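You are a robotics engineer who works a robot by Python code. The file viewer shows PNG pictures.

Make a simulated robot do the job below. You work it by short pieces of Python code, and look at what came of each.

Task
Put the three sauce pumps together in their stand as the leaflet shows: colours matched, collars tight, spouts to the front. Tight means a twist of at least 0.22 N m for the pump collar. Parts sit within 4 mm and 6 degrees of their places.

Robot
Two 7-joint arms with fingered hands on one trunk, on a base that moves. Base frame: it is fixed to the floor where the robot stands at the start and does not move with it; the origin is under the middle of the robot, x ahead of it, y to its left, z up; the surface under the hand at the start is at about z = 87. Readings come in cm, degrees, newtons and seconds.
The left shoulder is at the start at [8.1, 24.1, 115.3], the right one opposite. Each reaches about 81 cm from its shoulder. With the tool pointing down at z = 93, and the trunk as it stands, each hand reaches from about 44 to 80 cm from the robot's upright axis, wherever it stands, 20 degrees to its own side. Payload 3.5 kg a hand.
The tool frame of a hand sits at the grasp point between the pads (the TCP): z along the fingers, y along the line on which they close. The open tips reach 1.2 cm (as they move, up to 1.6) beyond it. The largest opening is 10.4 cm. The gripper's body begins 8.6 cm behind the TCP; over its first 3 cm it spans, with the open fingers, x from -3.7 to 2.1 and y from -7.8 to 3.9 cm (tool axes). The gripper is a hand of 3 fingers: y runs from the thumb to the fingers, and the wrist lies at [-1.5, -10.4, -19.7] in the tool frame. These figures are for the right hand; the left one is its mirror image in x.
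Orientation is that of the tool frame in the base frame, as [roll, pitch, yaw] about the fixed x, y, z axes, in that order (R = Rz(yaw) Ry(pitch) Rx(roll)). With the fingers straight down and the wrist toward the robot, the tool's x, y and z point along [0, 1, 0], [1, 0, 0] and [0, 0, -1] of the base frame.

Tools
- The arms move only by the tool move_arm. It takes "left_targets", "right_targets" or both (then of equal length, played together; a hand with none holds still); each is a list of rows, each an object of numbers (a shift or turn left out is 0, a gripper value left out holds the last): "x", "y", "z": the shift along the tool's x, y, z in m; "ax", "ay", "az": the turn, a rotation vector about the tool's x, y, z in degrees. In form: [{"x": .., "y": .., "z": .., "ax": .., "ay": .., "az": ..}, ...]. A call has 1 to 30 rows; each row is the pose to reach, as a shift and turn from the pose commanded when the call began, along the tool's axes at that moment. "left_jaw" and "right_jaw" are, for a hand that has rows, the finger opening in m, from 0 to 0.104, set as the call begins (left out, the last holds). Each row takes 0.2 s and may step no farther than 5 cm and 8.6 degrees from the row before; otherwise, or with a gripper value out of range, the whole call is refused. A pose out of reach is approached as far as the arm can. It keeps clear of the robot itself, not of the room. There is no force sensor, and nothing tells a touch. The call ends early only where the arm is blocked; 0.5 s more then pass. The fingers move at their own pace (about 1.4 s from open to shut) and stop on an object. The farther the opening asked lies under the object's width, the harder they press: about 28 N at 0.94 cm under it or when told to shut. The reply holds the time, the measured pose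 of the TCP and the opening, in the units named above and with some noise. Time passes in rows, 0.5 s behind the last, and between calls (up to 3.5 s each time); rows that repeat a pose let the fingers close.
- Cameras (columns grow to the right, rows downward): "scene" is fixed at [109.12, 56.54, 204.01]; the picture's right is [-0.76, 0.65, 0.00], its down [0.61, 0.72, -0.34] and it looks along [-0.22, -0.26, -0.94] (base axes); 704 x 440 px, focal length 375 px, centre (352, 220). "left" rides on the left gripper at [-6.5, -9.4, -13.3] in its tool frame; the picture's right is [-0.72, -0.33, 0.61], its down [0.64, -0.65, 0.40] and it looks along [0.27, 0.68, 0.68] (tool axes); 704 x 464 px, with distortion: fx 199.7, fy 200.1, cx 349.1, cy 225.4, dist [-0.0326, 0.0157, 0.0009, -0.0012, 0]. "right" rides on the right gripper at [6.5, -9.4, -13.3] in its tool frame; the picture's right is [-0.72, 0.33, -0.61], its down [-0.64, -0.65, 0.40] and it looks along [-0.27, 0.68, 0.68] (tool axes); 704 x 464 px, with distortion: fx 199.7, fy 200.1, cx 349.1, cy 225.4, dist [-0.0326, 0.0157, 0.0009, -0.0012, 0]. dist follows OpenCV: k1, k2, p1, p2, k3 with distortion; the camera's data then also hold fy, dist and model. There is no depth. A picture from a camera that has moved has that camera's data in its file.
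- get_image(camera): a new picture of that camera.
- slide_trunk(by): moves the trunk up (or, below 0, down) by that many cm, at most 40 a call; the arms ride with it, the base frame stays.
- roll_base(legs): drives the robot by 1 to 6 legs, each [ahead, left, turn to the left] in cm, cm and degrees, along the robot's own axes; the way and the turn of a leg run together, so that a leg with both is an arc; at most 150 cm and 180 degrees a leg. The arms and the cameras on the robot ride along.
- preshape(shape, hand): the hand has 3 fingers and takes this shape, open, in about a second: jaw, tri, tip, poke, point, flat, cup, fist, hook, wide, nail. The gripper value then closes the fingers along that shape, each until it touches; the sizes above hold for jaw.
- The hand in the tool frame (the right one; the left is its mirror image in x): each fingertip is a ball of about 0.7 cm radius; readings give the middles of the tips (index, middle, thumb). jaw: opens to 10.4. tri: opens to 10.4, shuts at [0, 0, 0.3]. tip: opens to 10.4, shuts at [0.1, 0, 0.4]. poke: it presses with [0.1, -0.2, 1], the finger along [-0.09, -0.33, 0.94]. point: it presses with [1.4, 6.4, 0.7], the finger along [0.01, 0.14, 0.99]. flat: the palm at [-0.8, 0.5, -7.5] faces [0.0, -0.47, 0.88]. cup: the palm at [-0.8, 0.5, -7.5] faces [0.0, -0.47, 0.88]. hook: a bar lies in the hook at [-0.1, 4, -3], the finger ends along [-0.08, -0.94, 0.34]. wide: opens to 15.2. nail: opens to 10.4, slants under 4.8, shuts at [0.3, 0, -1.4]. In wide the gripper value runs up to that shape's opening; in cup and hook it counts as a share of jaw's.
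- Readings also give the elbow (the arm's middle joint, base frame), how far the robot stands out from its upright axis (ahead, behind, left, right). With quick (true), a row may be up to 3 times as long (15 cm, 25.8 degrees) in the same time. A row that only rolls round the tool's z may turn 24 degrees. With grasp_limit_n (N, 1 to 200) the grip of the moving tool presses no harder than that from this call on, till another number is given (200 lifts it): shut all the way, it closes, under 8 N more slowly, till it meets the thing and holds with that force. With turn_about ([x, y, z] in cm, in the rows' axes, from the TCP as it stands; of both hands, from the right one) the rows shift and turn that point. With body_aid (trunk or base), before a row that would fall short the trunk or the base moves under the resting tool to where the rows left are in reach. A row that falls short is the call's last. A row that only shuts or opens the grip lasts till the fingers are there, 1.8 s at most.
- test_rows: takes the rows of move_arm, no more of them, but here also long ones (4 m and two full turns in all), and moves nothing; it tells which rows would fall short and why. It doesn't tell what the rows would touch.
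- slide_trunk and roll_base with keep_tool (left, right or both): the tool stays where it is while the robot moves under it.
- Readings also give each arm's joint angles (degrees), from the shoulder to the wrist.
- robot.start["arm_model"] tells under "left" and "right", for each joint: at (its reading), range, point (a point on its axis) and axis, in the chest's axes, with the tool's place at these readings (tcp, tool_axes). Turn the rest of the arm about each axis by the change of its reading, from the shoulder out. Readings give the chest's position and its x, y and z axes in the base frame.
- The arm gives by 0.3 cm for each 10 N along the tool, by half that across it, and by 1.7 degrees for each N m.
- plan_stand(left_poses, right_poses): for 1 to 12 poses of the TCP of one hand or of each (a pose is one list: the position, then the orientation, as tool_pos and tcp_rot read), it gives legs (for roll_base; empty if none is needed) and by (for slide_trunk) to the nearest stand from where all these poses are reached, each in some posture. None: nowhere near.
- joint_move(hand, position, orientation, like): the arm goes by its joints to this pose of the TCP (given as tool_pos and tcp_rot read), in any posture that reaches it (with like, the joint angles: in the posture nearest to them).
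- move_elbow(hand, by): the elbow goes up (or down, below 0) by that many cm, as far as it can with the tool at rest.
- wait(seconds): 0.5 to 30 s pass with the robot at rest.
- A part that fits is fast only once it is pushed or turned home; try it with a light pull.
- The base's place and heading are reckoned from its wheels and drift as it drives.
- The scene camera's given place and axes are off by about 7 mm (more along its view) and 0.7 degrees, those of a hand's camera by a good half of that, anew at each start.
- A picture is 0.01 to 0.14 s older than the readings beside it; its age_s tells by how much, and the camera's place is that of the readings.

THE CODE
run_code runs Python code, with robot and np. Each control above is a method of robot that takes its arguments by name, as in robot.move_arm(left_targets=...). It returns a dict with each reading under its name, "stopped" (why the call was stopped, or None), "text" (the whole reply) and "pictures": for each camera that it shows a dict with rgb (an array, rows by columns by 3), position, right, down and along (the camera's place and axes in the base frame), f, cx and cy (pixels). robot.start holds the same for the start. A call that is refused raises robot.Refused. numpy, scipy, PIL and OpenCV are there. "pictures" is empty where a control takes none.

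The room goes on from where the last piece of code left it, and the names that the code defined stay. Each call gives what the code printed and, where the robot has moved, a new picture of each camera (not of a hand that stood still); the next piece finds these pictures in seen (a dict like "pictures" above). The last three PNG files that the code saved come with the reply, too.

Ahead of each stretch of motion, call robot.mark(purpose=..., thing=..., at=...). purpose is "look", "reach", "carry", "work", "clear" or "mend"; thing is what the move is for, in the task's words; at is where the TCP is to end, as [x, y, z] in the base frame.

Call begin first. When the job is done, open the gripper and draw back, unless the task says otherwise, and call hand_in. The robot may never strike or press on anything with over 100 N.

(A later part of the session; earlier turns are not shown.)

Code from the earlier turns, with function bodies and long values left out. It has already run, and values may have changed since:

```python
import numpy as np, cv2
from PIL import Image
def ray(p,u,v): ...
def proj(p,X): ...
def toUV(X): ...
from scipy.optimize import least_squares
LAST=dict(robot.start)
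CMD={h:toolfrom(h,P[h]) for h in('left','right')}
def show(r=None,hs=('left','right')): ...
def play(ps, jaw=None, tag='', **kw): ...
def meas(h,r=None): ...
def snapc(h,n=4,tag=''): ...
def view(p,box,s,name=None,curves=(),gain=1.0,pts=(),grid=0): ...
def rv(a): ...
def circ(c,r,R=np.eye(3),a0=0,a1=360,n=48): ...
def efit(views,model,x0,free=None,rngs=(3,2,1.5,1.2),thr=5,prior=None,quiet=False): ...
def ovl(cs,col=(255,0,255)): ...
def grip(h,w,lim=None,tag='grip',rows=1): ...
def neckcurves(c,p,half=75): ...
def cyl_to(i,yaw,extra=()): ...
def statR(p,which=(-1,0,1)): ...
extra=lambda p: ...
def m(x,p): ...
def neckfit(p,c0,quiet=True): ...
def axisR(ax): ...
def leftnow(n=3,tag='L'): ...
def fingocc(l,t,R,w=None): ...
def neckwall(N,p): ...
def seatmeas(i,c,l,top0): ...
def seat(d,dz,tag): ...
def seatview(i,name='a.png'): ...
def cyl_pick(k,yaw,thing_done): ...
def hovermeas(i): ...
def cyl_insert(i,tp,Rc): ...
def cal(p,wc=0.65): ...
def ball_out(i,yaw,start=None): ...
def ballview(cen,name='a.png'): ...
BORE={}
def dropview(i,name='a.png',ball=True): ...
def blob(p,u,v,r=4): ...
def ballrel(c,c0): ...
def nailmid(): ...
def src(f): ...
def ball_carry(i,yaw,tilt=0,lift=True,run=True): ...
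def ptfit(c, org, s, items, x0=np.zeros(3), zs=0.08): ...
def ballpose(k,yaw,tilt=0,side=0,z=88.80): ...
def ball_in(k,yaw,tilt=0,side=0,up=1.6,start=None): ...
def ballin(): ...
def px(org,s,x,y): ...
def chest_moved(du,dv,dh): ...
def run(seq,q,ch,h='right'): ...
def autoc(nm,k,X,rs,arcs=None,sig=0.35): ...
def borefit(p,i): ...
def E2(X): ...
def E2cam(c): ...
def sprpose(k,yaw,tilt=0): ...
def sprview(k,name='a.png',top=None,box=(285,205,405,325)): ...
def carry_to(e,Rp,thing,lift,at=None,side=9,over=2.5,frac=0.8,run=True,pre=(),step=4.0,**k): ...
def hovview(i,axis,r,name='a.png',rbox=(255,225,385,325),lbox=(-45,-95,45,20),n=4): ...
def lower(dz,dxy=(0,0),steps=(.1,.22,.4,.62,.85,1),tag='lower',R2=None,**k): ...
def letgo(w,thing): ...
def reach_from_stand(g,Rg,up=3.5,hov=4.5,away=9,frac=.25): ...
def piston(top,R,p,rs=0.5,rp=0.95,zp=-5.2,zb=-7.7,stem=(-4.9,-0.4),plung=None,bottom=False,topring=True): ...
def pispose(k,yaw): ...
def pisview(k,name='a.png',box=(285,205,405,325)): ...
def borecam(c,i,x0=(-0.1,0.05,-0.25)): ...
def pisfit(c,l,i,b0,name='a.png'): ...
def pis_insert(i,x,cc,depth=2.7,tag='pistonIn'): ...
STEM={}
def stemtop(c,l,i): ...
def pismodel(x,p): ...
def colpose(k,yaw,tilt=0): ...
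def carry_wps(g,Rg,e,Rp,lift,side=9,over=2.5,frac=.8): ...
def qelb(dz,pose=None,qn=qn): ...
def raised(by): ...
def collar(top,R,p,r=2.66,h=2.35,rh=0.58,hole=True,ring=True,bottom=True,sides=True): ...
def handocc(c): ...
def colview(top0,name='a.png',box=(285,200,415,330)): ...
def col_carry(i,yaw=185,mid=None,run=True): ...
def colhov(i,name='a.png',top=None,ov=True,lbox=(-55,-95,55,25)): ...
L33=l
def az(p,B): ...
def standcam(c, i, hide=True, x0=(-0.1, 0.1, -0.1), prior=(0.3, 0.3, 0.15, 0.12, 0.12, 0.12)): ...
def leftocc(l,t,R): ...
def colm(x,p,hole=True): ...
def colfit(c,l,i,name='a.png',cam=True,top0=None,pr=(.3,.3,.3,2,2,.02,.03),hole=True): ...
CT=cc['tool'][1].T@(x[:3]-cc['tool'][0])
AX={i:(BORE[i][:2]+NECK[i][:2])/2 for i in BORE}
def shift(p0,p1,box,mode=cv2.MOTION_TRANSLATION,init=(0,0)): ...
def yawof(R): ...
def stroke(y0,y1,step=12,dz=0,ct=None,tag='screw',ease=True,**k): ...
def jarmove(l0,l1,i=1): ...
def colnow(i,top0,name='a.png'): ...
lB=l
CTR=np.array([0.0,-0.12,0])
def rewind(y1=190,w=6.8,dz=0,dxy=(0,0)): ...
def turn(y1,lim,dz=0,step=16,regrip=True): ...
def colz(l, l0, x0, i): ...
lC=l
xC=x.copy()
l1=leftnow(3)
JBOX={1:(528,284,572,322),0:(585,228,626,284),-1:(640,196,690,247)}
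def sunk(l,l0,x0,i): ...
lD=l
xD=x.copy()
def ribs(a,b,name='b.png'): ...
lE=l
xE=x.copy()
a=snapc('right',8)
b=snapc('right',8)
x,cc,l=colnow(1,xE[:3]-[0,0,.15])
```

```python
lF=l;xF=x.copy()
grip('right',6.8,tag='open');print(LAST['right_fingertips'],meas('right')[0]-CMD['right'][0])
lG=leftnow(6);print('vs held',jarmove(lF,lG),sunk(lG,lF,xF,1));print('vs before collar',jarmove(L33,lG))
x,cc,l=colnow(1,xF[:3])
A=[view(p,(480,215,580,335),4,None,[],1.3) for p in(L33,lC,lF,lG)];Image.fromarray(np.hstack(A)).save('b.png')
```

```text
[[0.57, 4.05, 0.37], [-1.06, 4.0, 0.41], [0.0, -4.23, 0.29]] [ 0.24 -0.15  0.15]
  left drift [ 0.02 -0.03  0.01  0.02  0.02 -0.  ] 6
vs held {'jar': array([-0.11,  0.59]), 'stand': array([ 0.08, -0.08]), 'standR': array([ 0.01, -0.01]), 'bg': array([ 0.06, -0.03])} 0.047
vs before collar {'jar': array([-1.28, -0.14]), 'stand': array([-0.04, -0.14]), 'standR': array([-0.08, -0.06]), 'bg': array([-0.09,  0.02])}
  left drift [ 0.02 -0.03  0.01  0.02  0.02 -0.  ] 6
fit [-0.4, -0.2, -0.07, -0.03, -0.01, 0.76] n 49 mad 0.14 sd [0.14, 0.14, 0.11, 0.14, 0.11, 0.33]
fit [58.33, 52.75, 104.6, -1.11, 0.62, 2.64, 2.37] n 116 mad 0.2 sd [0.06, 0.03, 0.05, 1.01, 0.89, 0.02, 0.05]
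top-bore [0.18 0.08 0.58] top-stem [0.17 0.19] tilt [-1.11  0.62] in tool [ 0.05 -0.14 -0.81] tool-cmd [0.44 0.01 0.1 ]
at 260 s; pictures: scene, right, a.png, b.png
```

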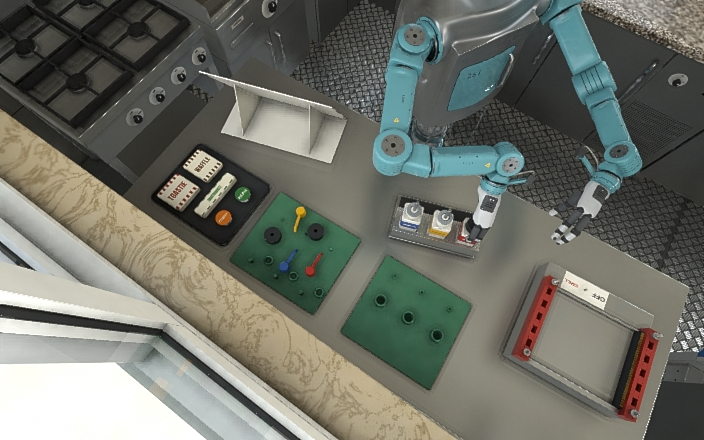

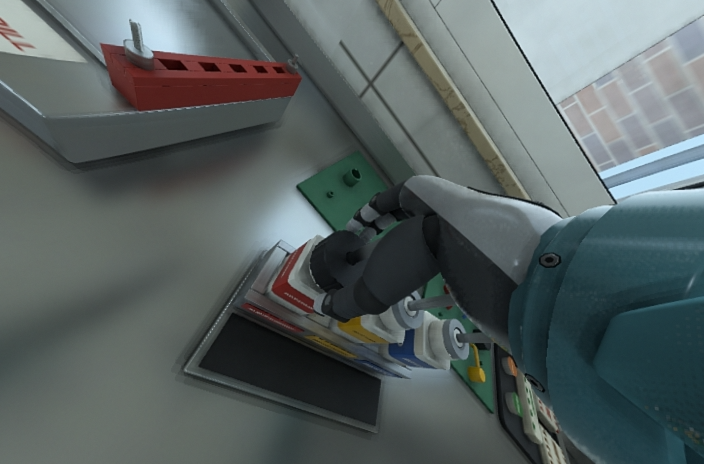

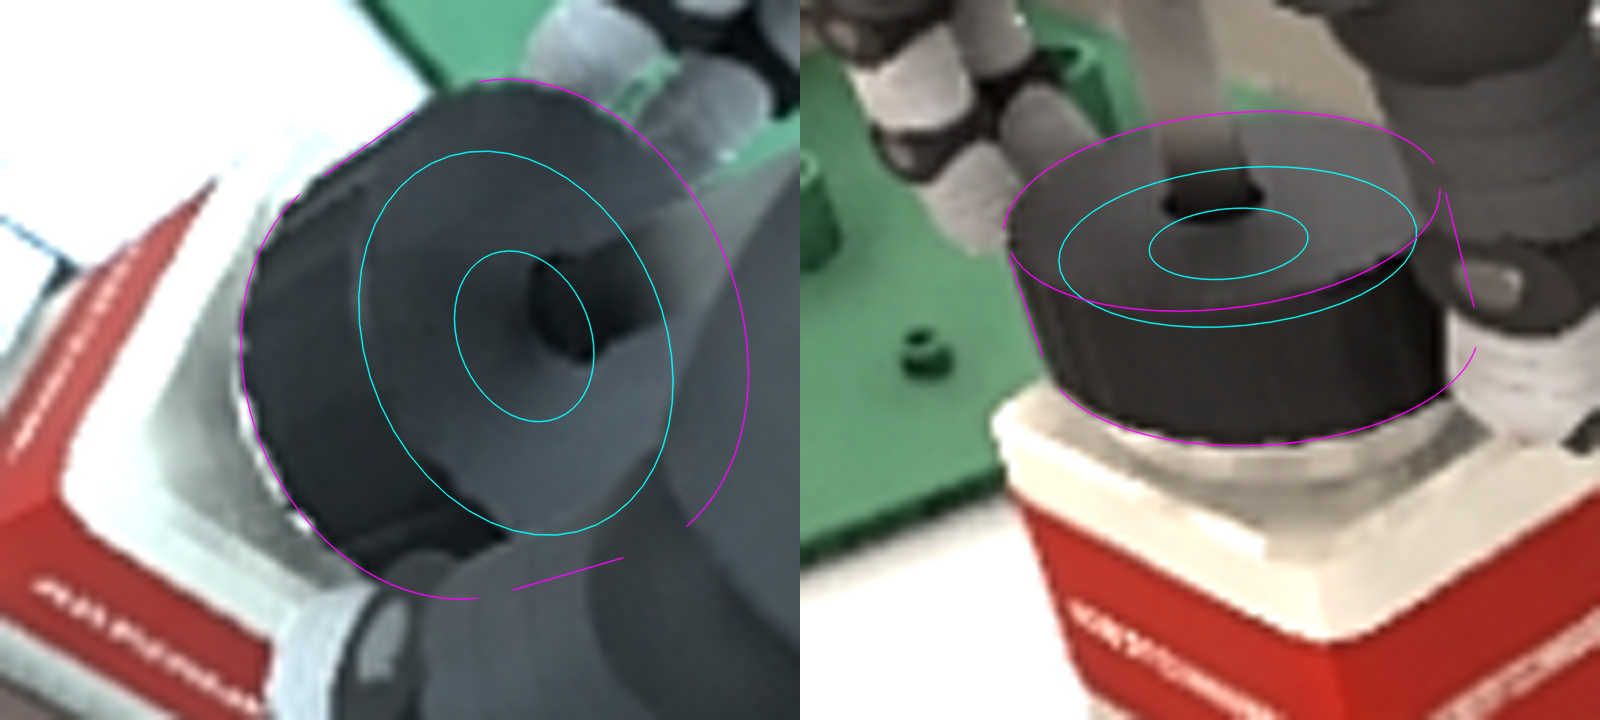

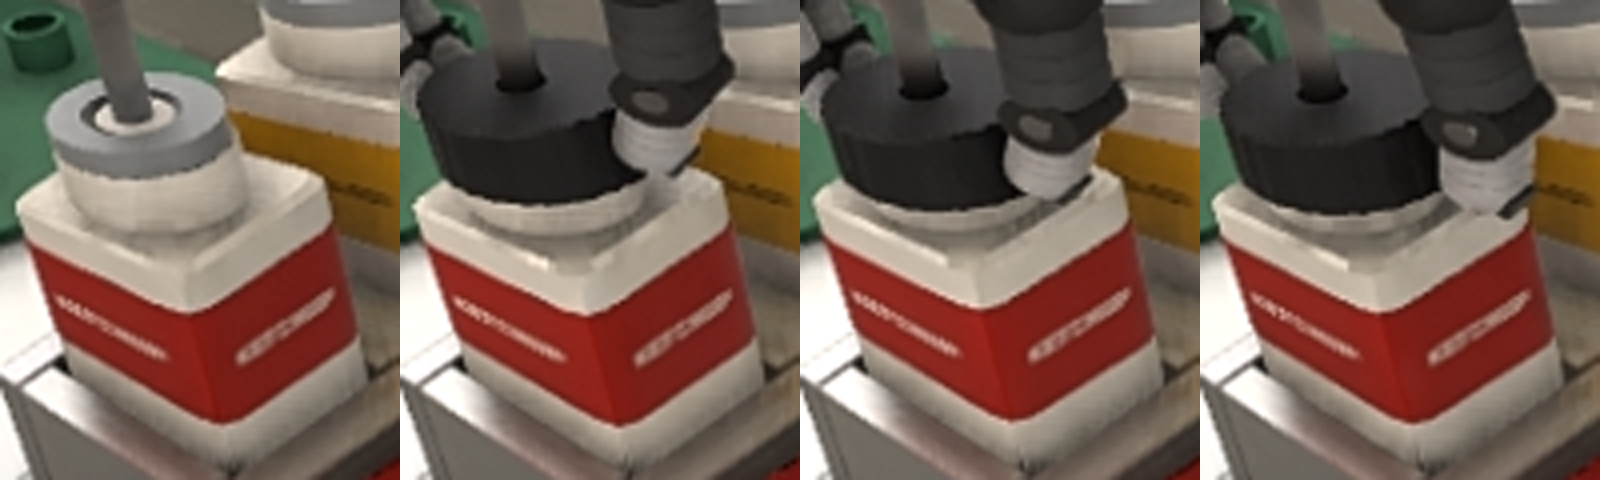

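```python
def rewind(y1=190,w=6.8,dz=0,dxy=(0,0),wait=True):
    t,R=CMD['right'];y0=yawof(R)%360;ps=stroke(y0,y1,21,ct=CTR,dz=dz);n=len(ps)
    ps=[(p[0]+np.r_[dxy,0]*(j+1)/n,p[1]) for j,p in enumerate(ps)]
    return play({'right':([(t,R)] if wait else [])+ps},{'right':w} if wait else None,'rewind')
def turn(y1,lim,dz=0,dxy=(0,0),step=16,regrip=True):
    if regrip: grip('right',0,lim);print('grip',LAST['right_grip_width'],LAST['right_fingertips'])
    y0=yawof(CMD['right'][1])%360;ps=stroke(y0,y1,step,ct=CTR,dz=dz);n=len(ps)
    ps=[(p[0]+np.r_[dxy,0]*(j+1)/n,p[1]) for j,p in enumerate(ps)];r=play({'right':ps},tag='screw')
    print('end ',LAST['right_grip_width'],LAST['right_fingertips'],meas('right')[0]-CMD['right'][0],round(yawof(meas('right')[1])-yawof(CMD['right'][1]),2));return r
xG=x.copy()
rewind(190,dz=0.1,wait=False);grip('right',0,5.5);print('grip',LAST['right_grip_width'],LAST['right_fingertips']);a=snapc('right',8)
turn(30,5.5,dz=-0.26,dxy=(-0.15,0),regrip=False);b=snapc('right',8);ribs(a,b)
x,cc,l=colnow(1,xG[:3]-[0,0,.15]);print(jarmove(lG,l),'sank',sunk(l,lG,xG,1))
```

```text
grip 4.59 [[0.53, 2.78, 0.42], [-1.14, 2.66, 0.4], [-0.04, -3.49, 0.3]]
end  4.48 [[0.53, 2.78, 0.42], [-1.14, 2.66, 0.4], [0.03, -3.41, 0.34]] [ 0.12 -0.14  0.4 ] -0.4
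  left drift [ 0.03 -0.05  0.03  0.02  0.03  0.  ] 7
fit [-0.31, 0.2, -0.16, -0.76, 0.01, 0.03] n 45 mad 0.17 sd [0.19, 0.12, 0.2, 0.46, 0.12, 0.14]
fit [58.25, 52.54, 104.41, 0.64, -0.01, 2.77, 2.35] n 107 mad 0.14 sd [0.08, 0.05, 0.05, 1.14, 0.85, 0.06, 0.03]
top-bore [ 0.1  -0.13  0.38] top-stem [ 0.09 -0.02] tilt [ 0.64 -0.01] in tool [-0.12 -0.04 -0.63] tool-cmd [ 0.34 -0.09  0.25]
{'jar': array([0.52, 0.66]), 'stand': array([-0.16,  0.09]), 'standR': array([-0.17,  0.03]), 'bg': array([-0.  , -0.01])} sank 0.136
at 266 s; pictures: scene, right, b.png, a.png
```

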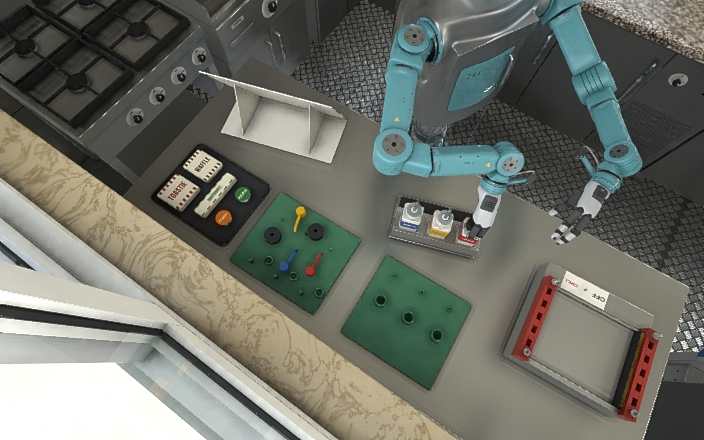

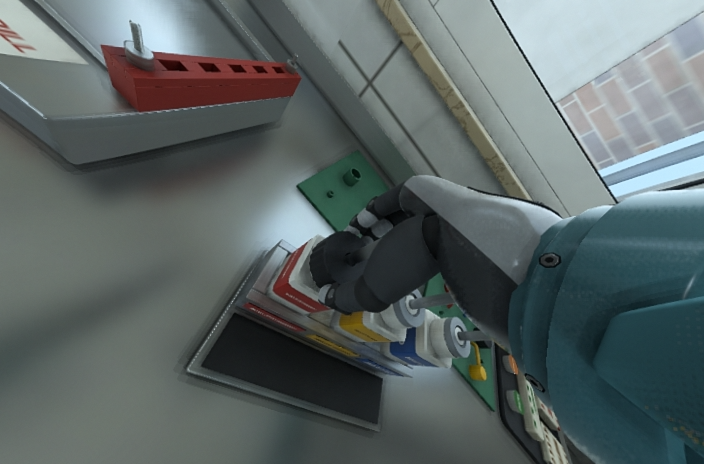

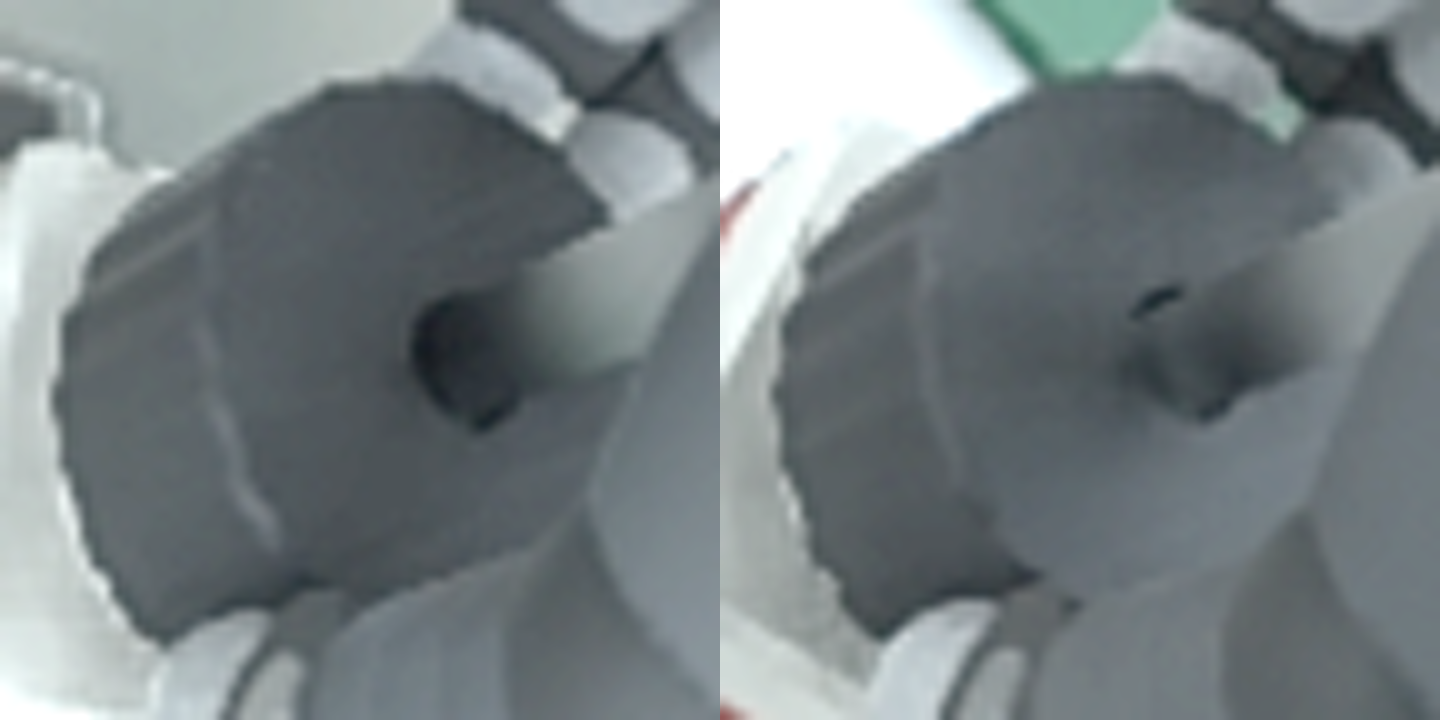

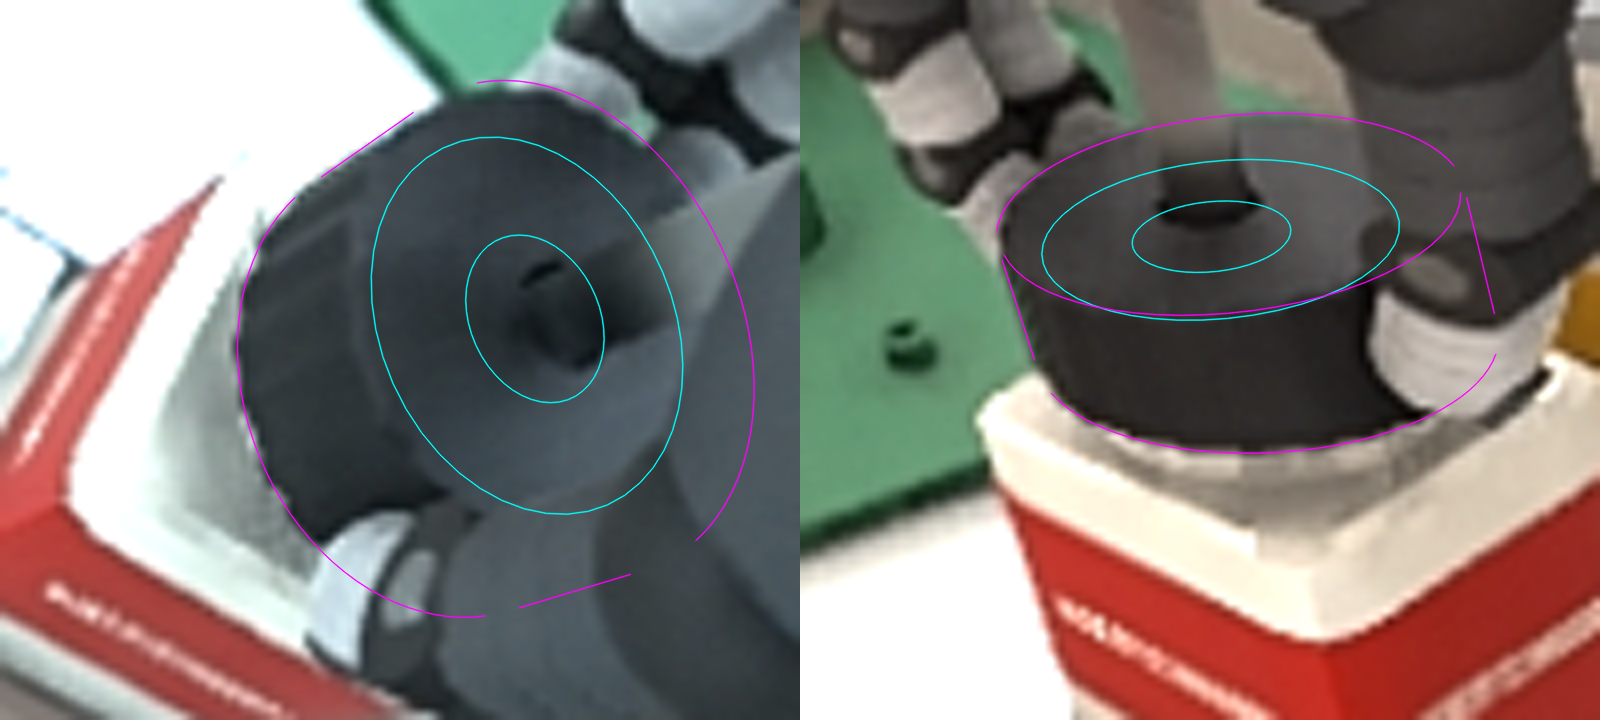

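```python
def cycle(i,x0,l0,lim=5.5,y0=190,y1=30,first=False):
    rewind(y0,dz=0.13,dxy=(0.13,0));grip('right',0,lim);print('grip',LAST['right_grip_width'],LAST['right_fingertips']);a=snapc('right',8)
    turn(y1,lim,dz=-0.26,dxy=(-0.13,0),regrip=False);b=snapc('right',8);ribs(a,b)
    x,cc,l=colnow(i,x0[:3]-[0,0,.13]);print(jarmove(l0,l,i),'sank',sunk(l,l0,x0,i));return x,cc,l,b
lH=l;xH=x.copy()
x,cc,l,b=cycle(1,xH,lH)
```

```text
grip 4.81 [[0.57, 3.05, 0.33], [-1.16, 2.79, 0.42], [0.06, -3.56, 0.3]]
end  4.66 [[0.59, 2.86, 0.4], [-1.09, 2.69, 0.39], [-0.05, -3.46, 0.28]] [ 0.15 -0.17  0.37] 0.2
  left drift [ 0.04 -0.03 -0.01  0.01  0.02 -0.01] 7
fit [-0.44, 0.06, 0.0, -0.05, -0.02, 0.02] n 43 mad 0.2 sd [0.18, 0.12, 0.17, 0.18, 0.13, 0.12]
fit [58.33, 52.4, 104.24, 1.27, 0.15, 2.81, 2.36] n 108 mad 0.16 sd [0.08, 0.05, 0.06, 1.06, 0.86, 0.05, 0.03]
top-bore [ 0.18 -0.26  0.21] top-stem [ 0.17 -0.15] tilt [1.27 0.15] in tool [-0.19 -0.11 -0.75] tool-cmd [ 0.44 -0.14  0.08]
{'jar': array([ 0.52, -0.02]), 'stand': array([ 0.18, -0.06]), 'standR': array([ 0.24, -0.04]), 'bg': array([-0.08, -0.01])} sank 0.107
at 274 s; pictures: scene, b.png, a.png
```

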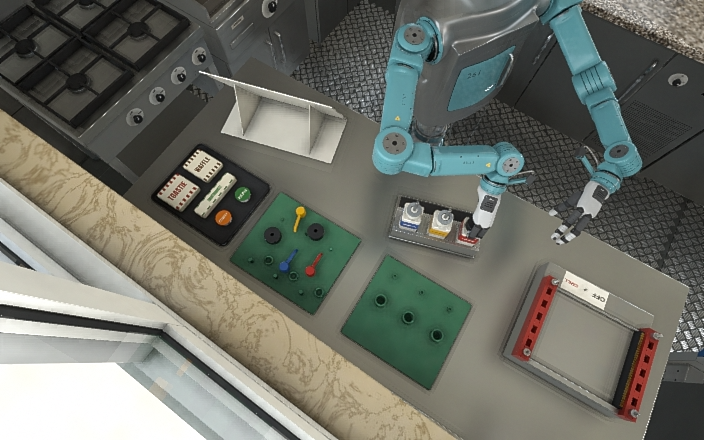

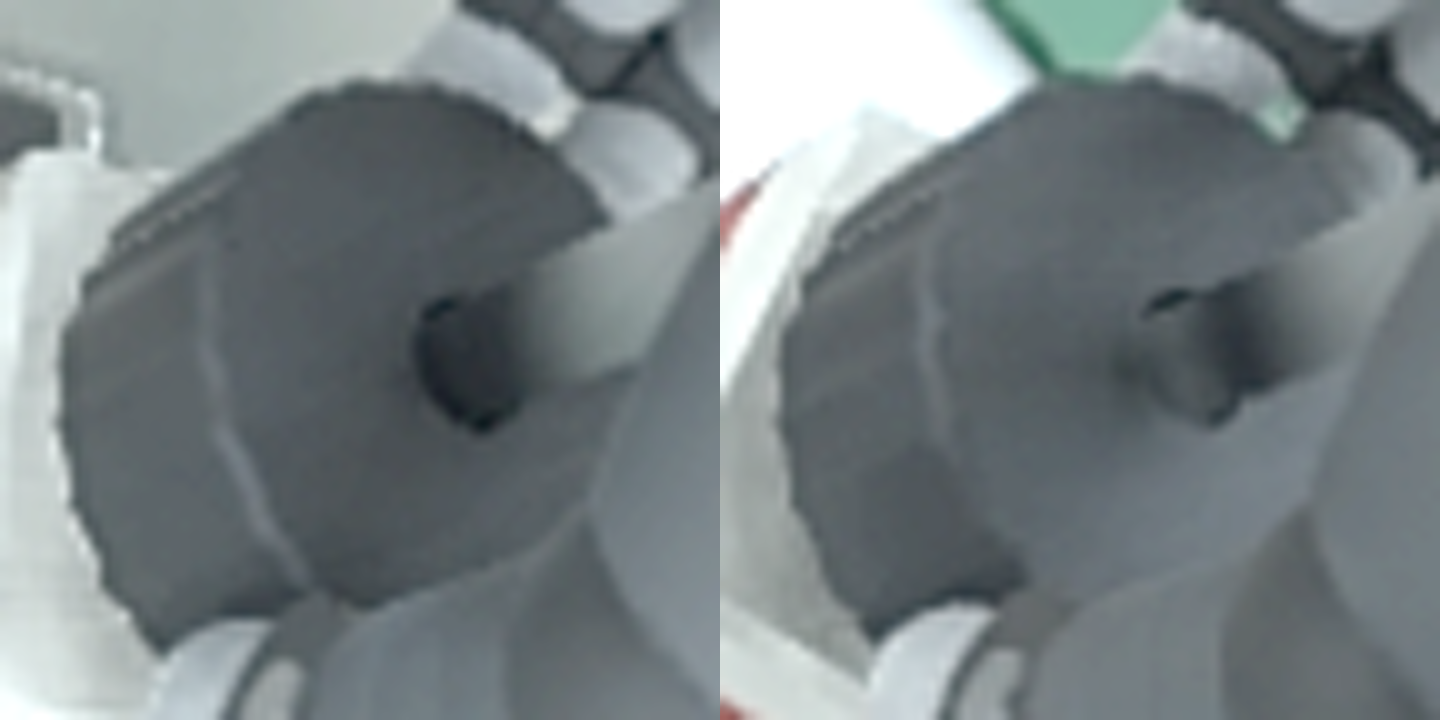

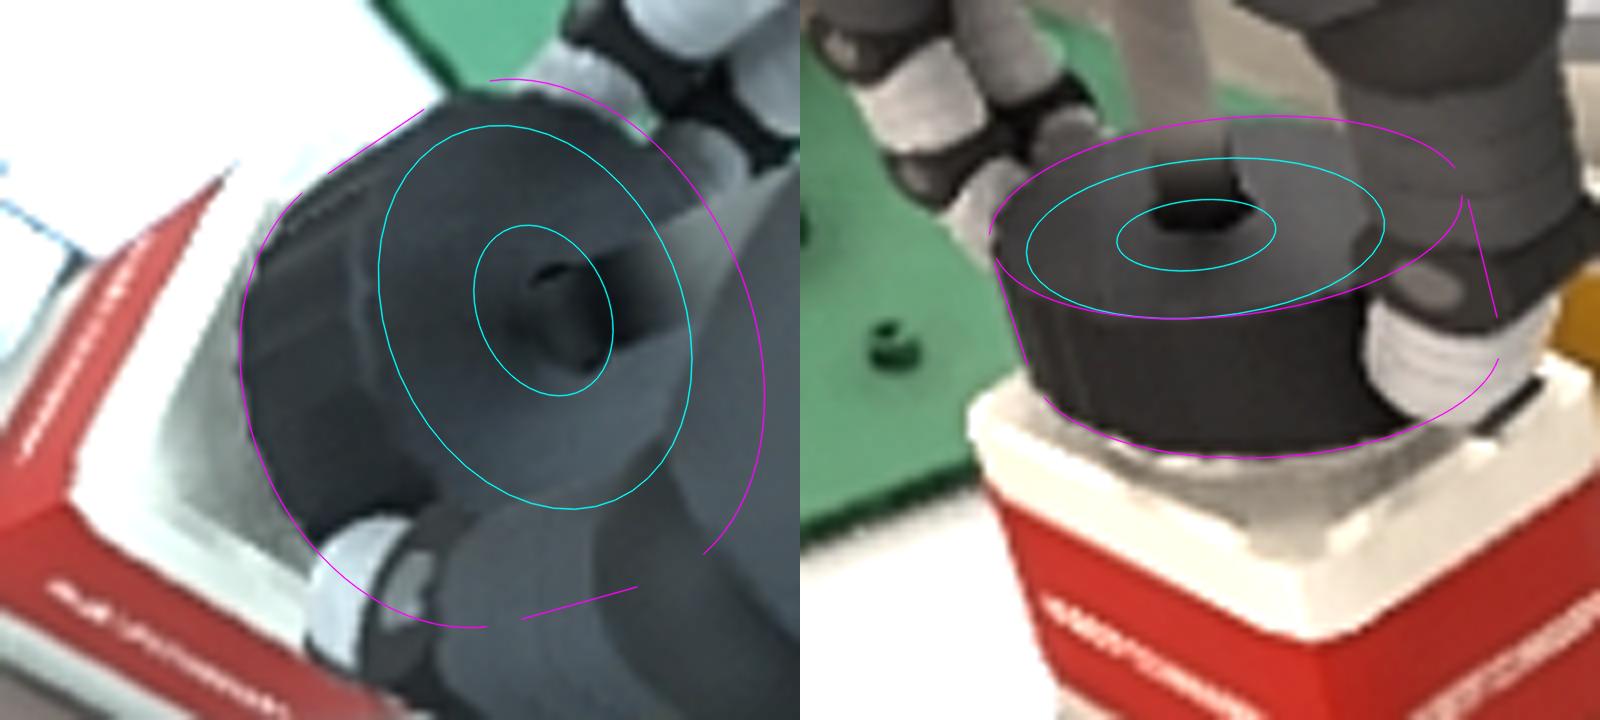

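```python
def colfit(c,l,i,name='a.png',cam=True,top0=None,pr=(.3,.3,.3,2,2,.02,.03),hole=True):
    cc=standcam(c,i) if cam else c;t,R=cc['tool'];l=leftocc(l,t,R);m=lambda x,p:colm(x,p,hole)
    x=efit([cc,l],m,np.r_[t+R@CT if top0 is None else top0,.1,.1,2.64,2.37],free=[0,1,2,3,4],rngs=(2.5,2,1.5,1.2),prior=pr)
    print('top-bore',x[:3]-BORE[i],'top-stem',(x[:3]-STEM[i])[:2],'tilt',x[3:5],'in tool',R.T@(x[:3]-t),'tool-cmd',t-CMD['right'][0])
    u=proj(l,x[:3])[0];bo=ovl([circ(BORE[i],2.13),circ(BORE[i],.95)],(0,255,255))
    A=view(cc,(280,220,380,310),8,None,bo+ovl(m(x,cc)),2);B=view(l,(min(int(u[0]-50),604),int(u[1]-25),min(int(u[0]-50),604)+100,int(u[1]-25)+90),8,None,bo+ovl(m(x,l)),1.8)
    Image.fromarray(np.hstack([A,B])).save(name);return x,cc
lI=l;xI=np.r_[58.22,52.64,104.32,0,0,2.64,2.37]
x,cc,l,b=cycle(1,xI,lI)
```

```text
grip 4.8 [[0.59, 2.76, 0.38], [-1.09, 2.62, 0.3], [-0.04, -3.82, 0.35]]
end  4.48 [[0.61, 2.65, 0.41], [-1.05, 2.77, 0.3], [-0.17, -3.52, 0.33]] [0.08 0.07 0.15] 0.1
  left drift [ 0.05 -0.02 -0.02  0.01  0.02 -0.01] 7
fit [-0.26, -0.12, -0.1, -0.01, 0.01, -0.01] n 37 mad 0.17 sd [0.17, 0.11, 0.13, 0.12, 0.12, 0.12]
fit [58.01, 52.55, 104.35, -0.83, -0.02, 2.64, 2.37] n 109 mad 0.21 sd [0.04, 0.02, 0.04, 0.84, 0.89]
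top-bore [-0.14 -0.12  0.32] top-stem [-0.15 -0.01] tilt [-0.83 -0.02] in tool [-0.22 -0.31 -0.91] tool-cmd [0.28 0.13 0.16]
{'jar': array([ 0.53, -0.48]), 'stand': array([0.32, 0.02]), 'standR': array([0.41, 0.02]), 'bg': array([ 0.07, -0.08])} sank 0.122
at 281 s; pictures: scene, b.png, a.png
```

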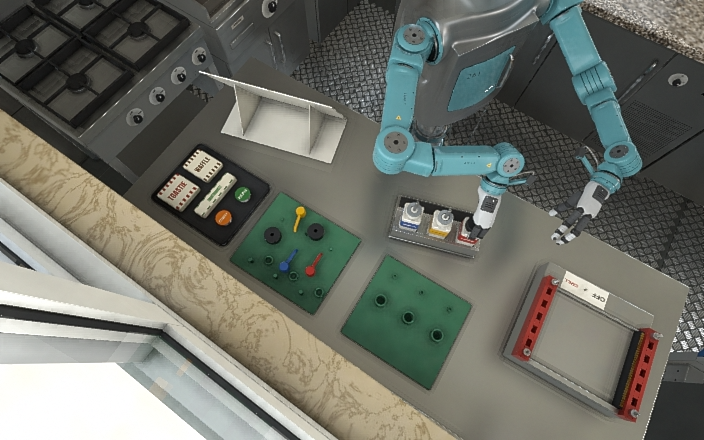

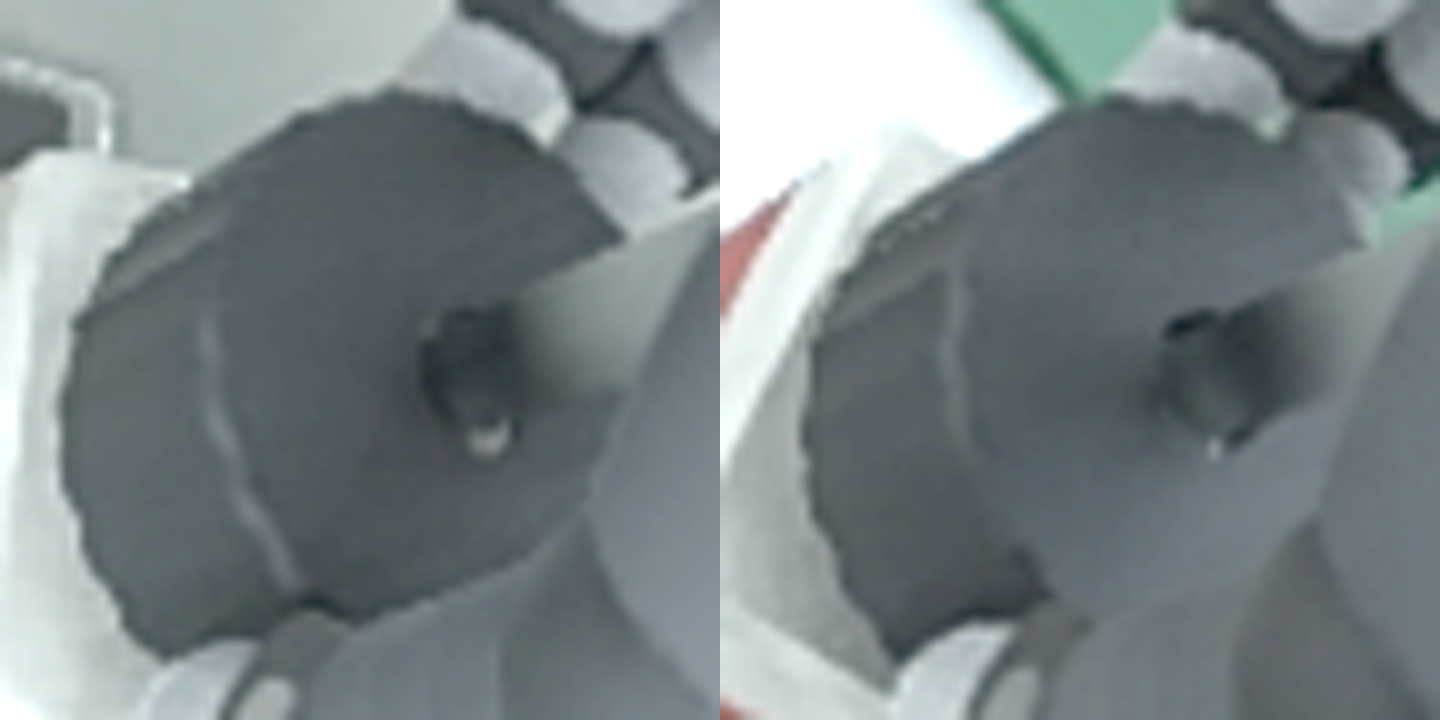

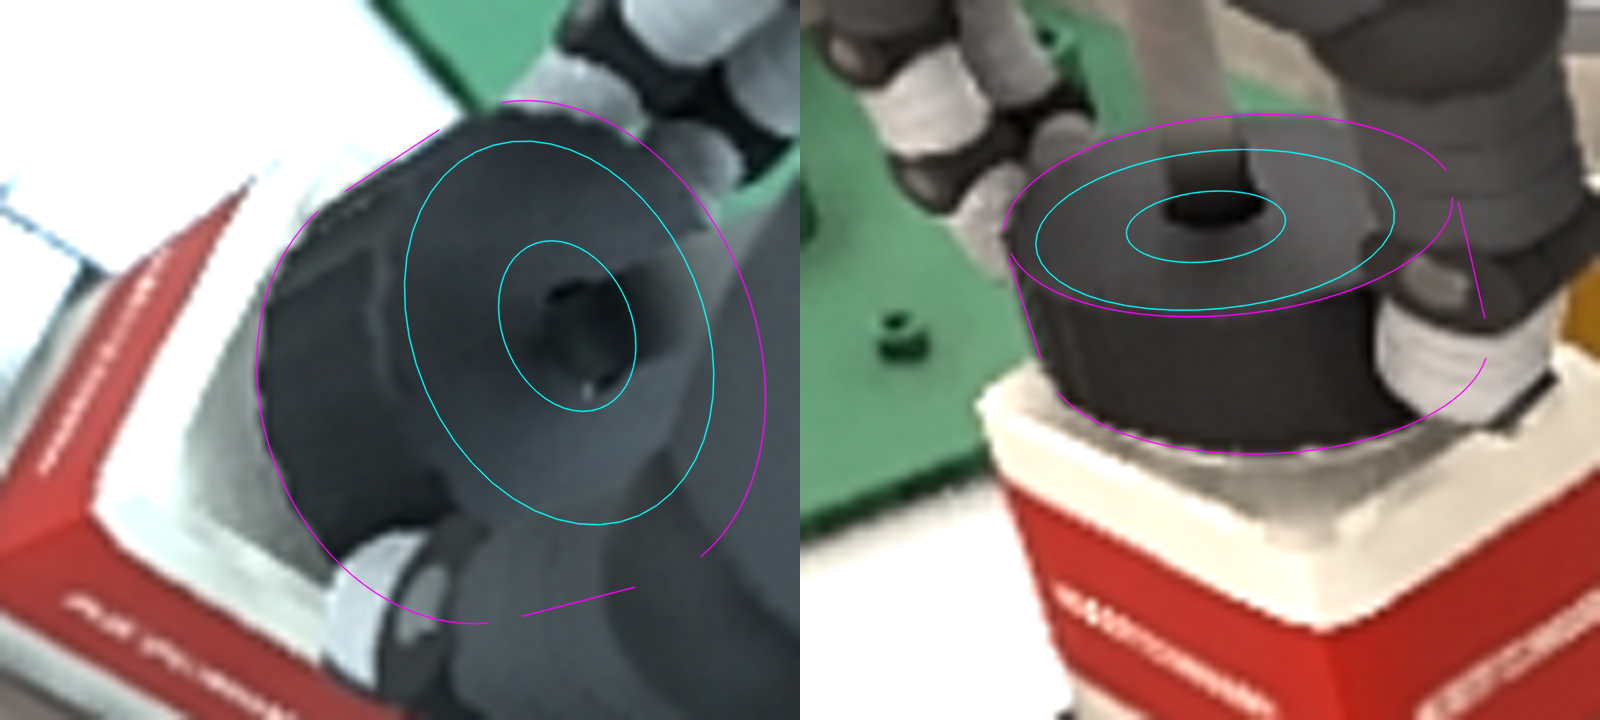

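```python
def camdelta(c0,p1,pr=True):
    # small motion of the right camera between two pictures, from corners on the counter and the far background
    g=lambda a:cv2.GaussianBlur(cv2.cvtColor(a['rgb'],cv2.COLOR_RGB2GRAY),(0,0),0.8);A,B=g(c0),g(p1)
    m=np.full(A.shape,255,np.uint8);cv2.fillPoly(m,[np.array([(295,310),(295,225),(345,195),(400,160),(470,170),(704,170),(704,464),(560,464),(490,350),(400,335),(330,345)],np.int32)],0)
    X=np.vstack([circ(np.r_[AX[j],z],4.6) for j in AX for z in(93,110)]);cv2.fillConvexPoly(m,cv2.convexHull(np.clip(proj(c0,X),-2000,2000).round().astype(np.int32)),0)
    P=cv2.goodFeaturesToTrack(A,400,0.01,8,mask=m,blockSize=7);Q,st,er=cv2.calcOpticalFlowPyrLK(A,B,P,None,winSize=(21,21),maxLevel=2,criteria=(3,60,1e-4))
    P,Q=P[st[:,0]==1,0],Q[st[:,0]==1,0];X=[]
    for u in P:
        o,d=ray(c0,*u);s=[150.]
        if d[2]<0:
            s0=(88.5-o[2])/d[2];s.append(s0 if toUV(o+d*s0)[0]>46.7 else (0-o[2])/d[2])
        du=toUV(np.r_[d[:2],0])[0]
        if du>0: s.append((122-toUV(o)[0])/du)
        X.append(o+d*min(s))
    X=np.array(X);t,R=c0['tool']
    def cam(x):
        q=dict(c0);D=rv(x[3:]);q['position']=t+x[:3]+D@(c0['position']-t)
        for k in('right','down','along'): q[k]=D@c0[k]
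        return q
    P0=proj(c0,X);s=least_squares(lambda x:np.r_[(proj(cam(x),X)-P0-(Q-P)).ravel()/0.1,x[:3]/.5,x[3:]/1.],np.zeros(6),loss='cauchy')
    sd=np.sqrt(np.diag(np.linalg.pinv(s.jac.T@s.jac)))
    if pr: print('hand moved',s.x[:3].round(2),'turned',s.x[3:].round(2),'sd yaw',sd[5].round(3),'n',len(P),'-> twist held %.2f N m'%(-s.x[5]/1.7))
    return s.x
lJ=l;xJ=x.copy();bJ=cal(b)
grip('right',6.8,tag='open');print(LAST['right_fingertips'],meas('right')[0]-CMD['right'][0])
b2=snapc('right',8);dx=camdelta(bJ,b2)
lK=leftnow(6);print('vs held',jarmove(lJ,lK),sunk(lK,lJ,xI,1));print('vs unloaded 3 strokes ago',jarmove(lG,lK),sunk(lK,lG,xG-[0,0,.3,0,0,0,0],1))
x,cc,l=colnow(1,xI[:3]-[0,0,.1])
```

```text
[[0.62, 4.27, 0.38], [-1.12, 4.11, 0.43], [-0.06, -4.22, 0.27]] [ 0.   -0.16  0.16]
hand moved [-0.19 -0.16 -0.16] turned [-0.51 -0.03  0.08] sd yaw 0.007 n 171 -> twist held -0.05 N m
  left drift [ 0.02 -0.04  0.01  0.02  0.02 -0.  ] 6
vs held {'jar': array([-1.76, -0.76]), 'stand': array([-0.37, -0.02]), 'standR': array([-0.49,  0.05]), 'bg': array([0.03, 0.16])} 0.04
vs unloaded 3 strokes ago {'jar': array([-0.21, -0.54]), 'stand': array([-0.02,  0.03]), 'standR': array([-0.03,  0.03]), 'bg': array([0.01, 0.01])} 0.402
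  left drift [ 0.02 -0.04  0.01  0.02  0.02 -0.  ] 6
fit [-0.12, -0.05, -0.09, -0.01, 0.0, -0.01] n 35 mad 0.18 sd [0.15, 0.1, 0.12, 0.12, 0.12, 0.12]
fit [58.23, 52.73, 104.33, -0.06, 0.59, 2.64, 2.37] n 122 mad 0.15 sd [0.04, 0.02, 0.04, 0.65, 0.76]
top-bore [0.08 0.07 0.31] top-stem [0.06 0.18] tilt [-0.06  0.59] in tool [-0.14  0.18 -0.92] tool-cmd [0.11 0.01 0.14]
at 283 s; pictures: scene, right, a.png
```

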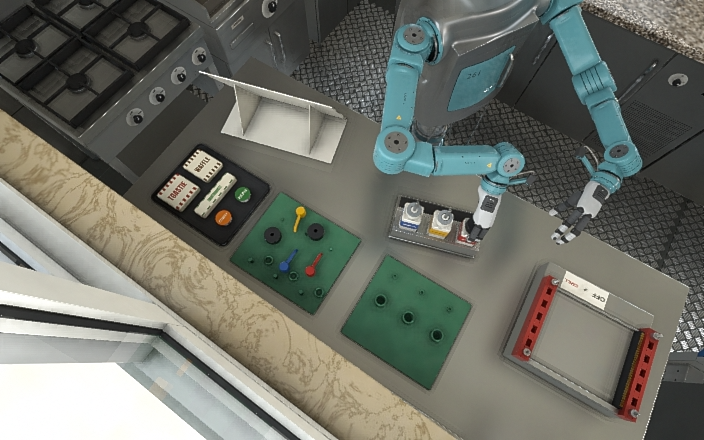

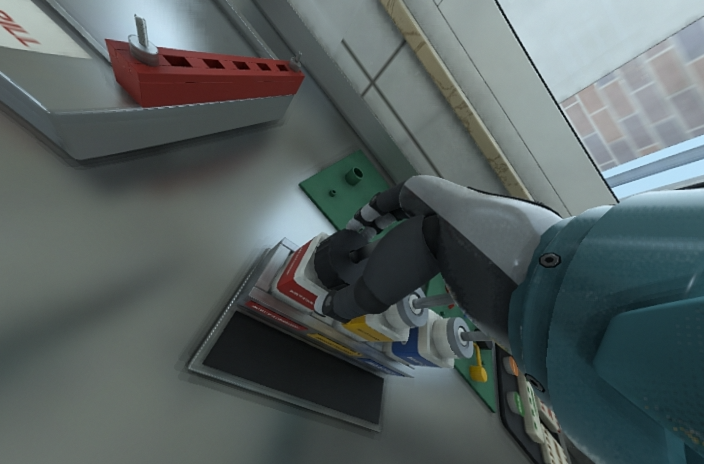

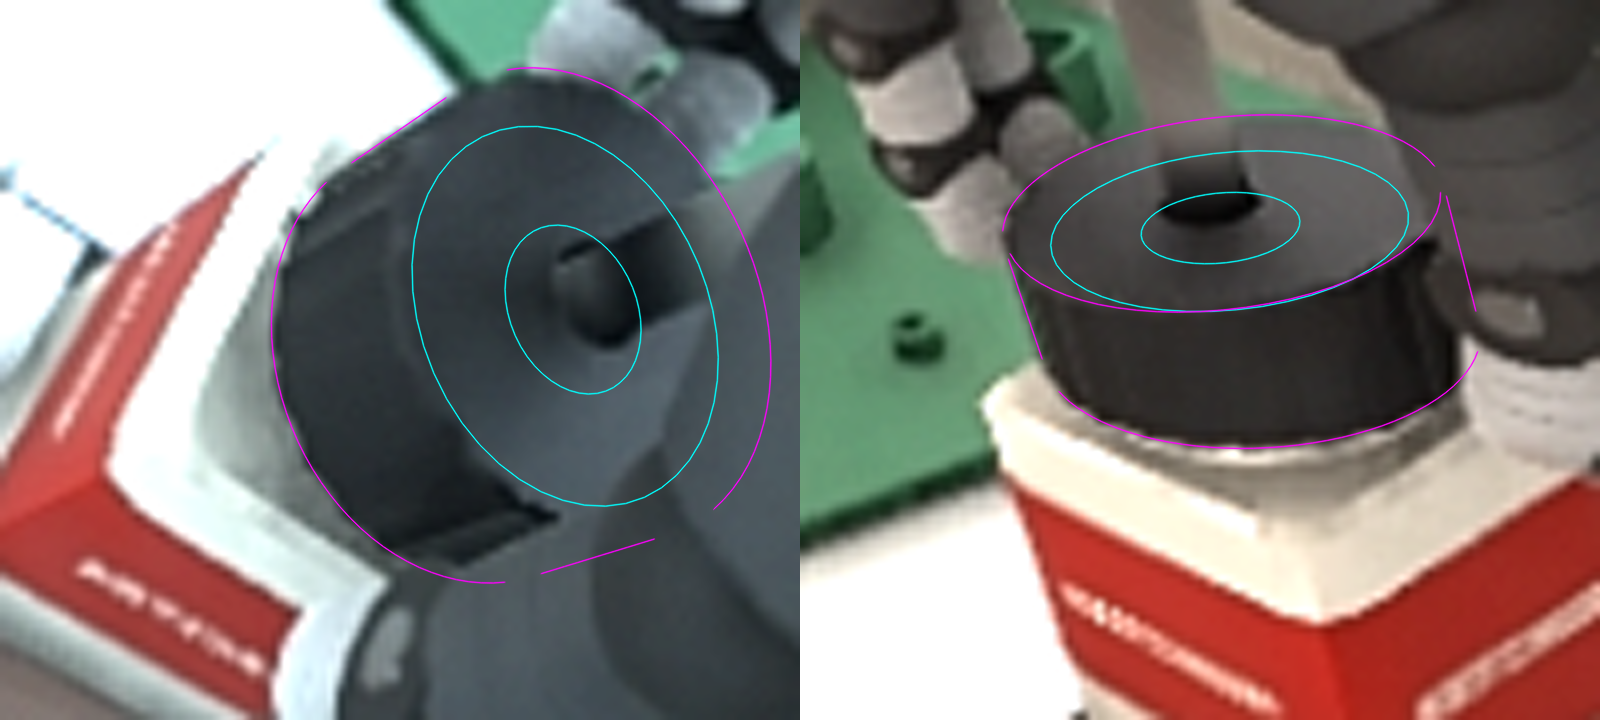

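```python
xK=x.copy()
rewind(190,dz=0.18,dxy=(0.24,0.05),wait=False);grip('right',0,5);print('grip',LAST['right_grip_width'],LAST['right_fingertips']);a=snapc('right',8)
turn(30,5,dz=-0.15,regrip=False);b=snapc('right',8);ribs(a,b)
x,cc,l=colnow(1,xK[:3]-[0,0,.1]);print(jarmove(lK,l),'sank',sunk(l,lK,xK,1))
```

```text
grip 4.83 [[0.7, 2.99, 0.38], [-1.11, 2.98, 0.46], [0.04, -3.53, 0.27]]
end  4.57 [[0.7, 2.99, 0.38], [-1.07, 2.62, 0.37], [-0.27, -3.31, 0.36]] [ 0.16 -0.26  0.14] 0.2
  left drift [ 0.01 -0.06  0.04  0.01  0.04  0.  ] 7
fit [-0.41, 0.1, 0.05, -0.04, -0.03, 0.02] n 43 mad 0.18 sd [0.18, 0.11, 0.17, 0.16, 0.13, 0.12]
fit [58.02, 53.15, 104.32, -1.42, 2.75, 2.64, 2.37] n 128 mad 0.2 sd [0.04, 0.03, 0.04, 0.67, 1.04]
top-bore [-0.12  0.48  0.29] top-stem [-0.14  0.59] tilt [-1.42  2.75] in tool [ 0.71 -0.21 -1.03] tool-cmd [ 0.44 -0.16 -0.02]
{'jar': array([-2.15,  0.72]), 'stand': array([-0.35, -0.19]), 'standR': array([-0.56, -0.1 ]), 'bg': array([-0.09, -0.06])} sank 0.244
at 290 s; pictures: scene, right, b.png, a.png
```

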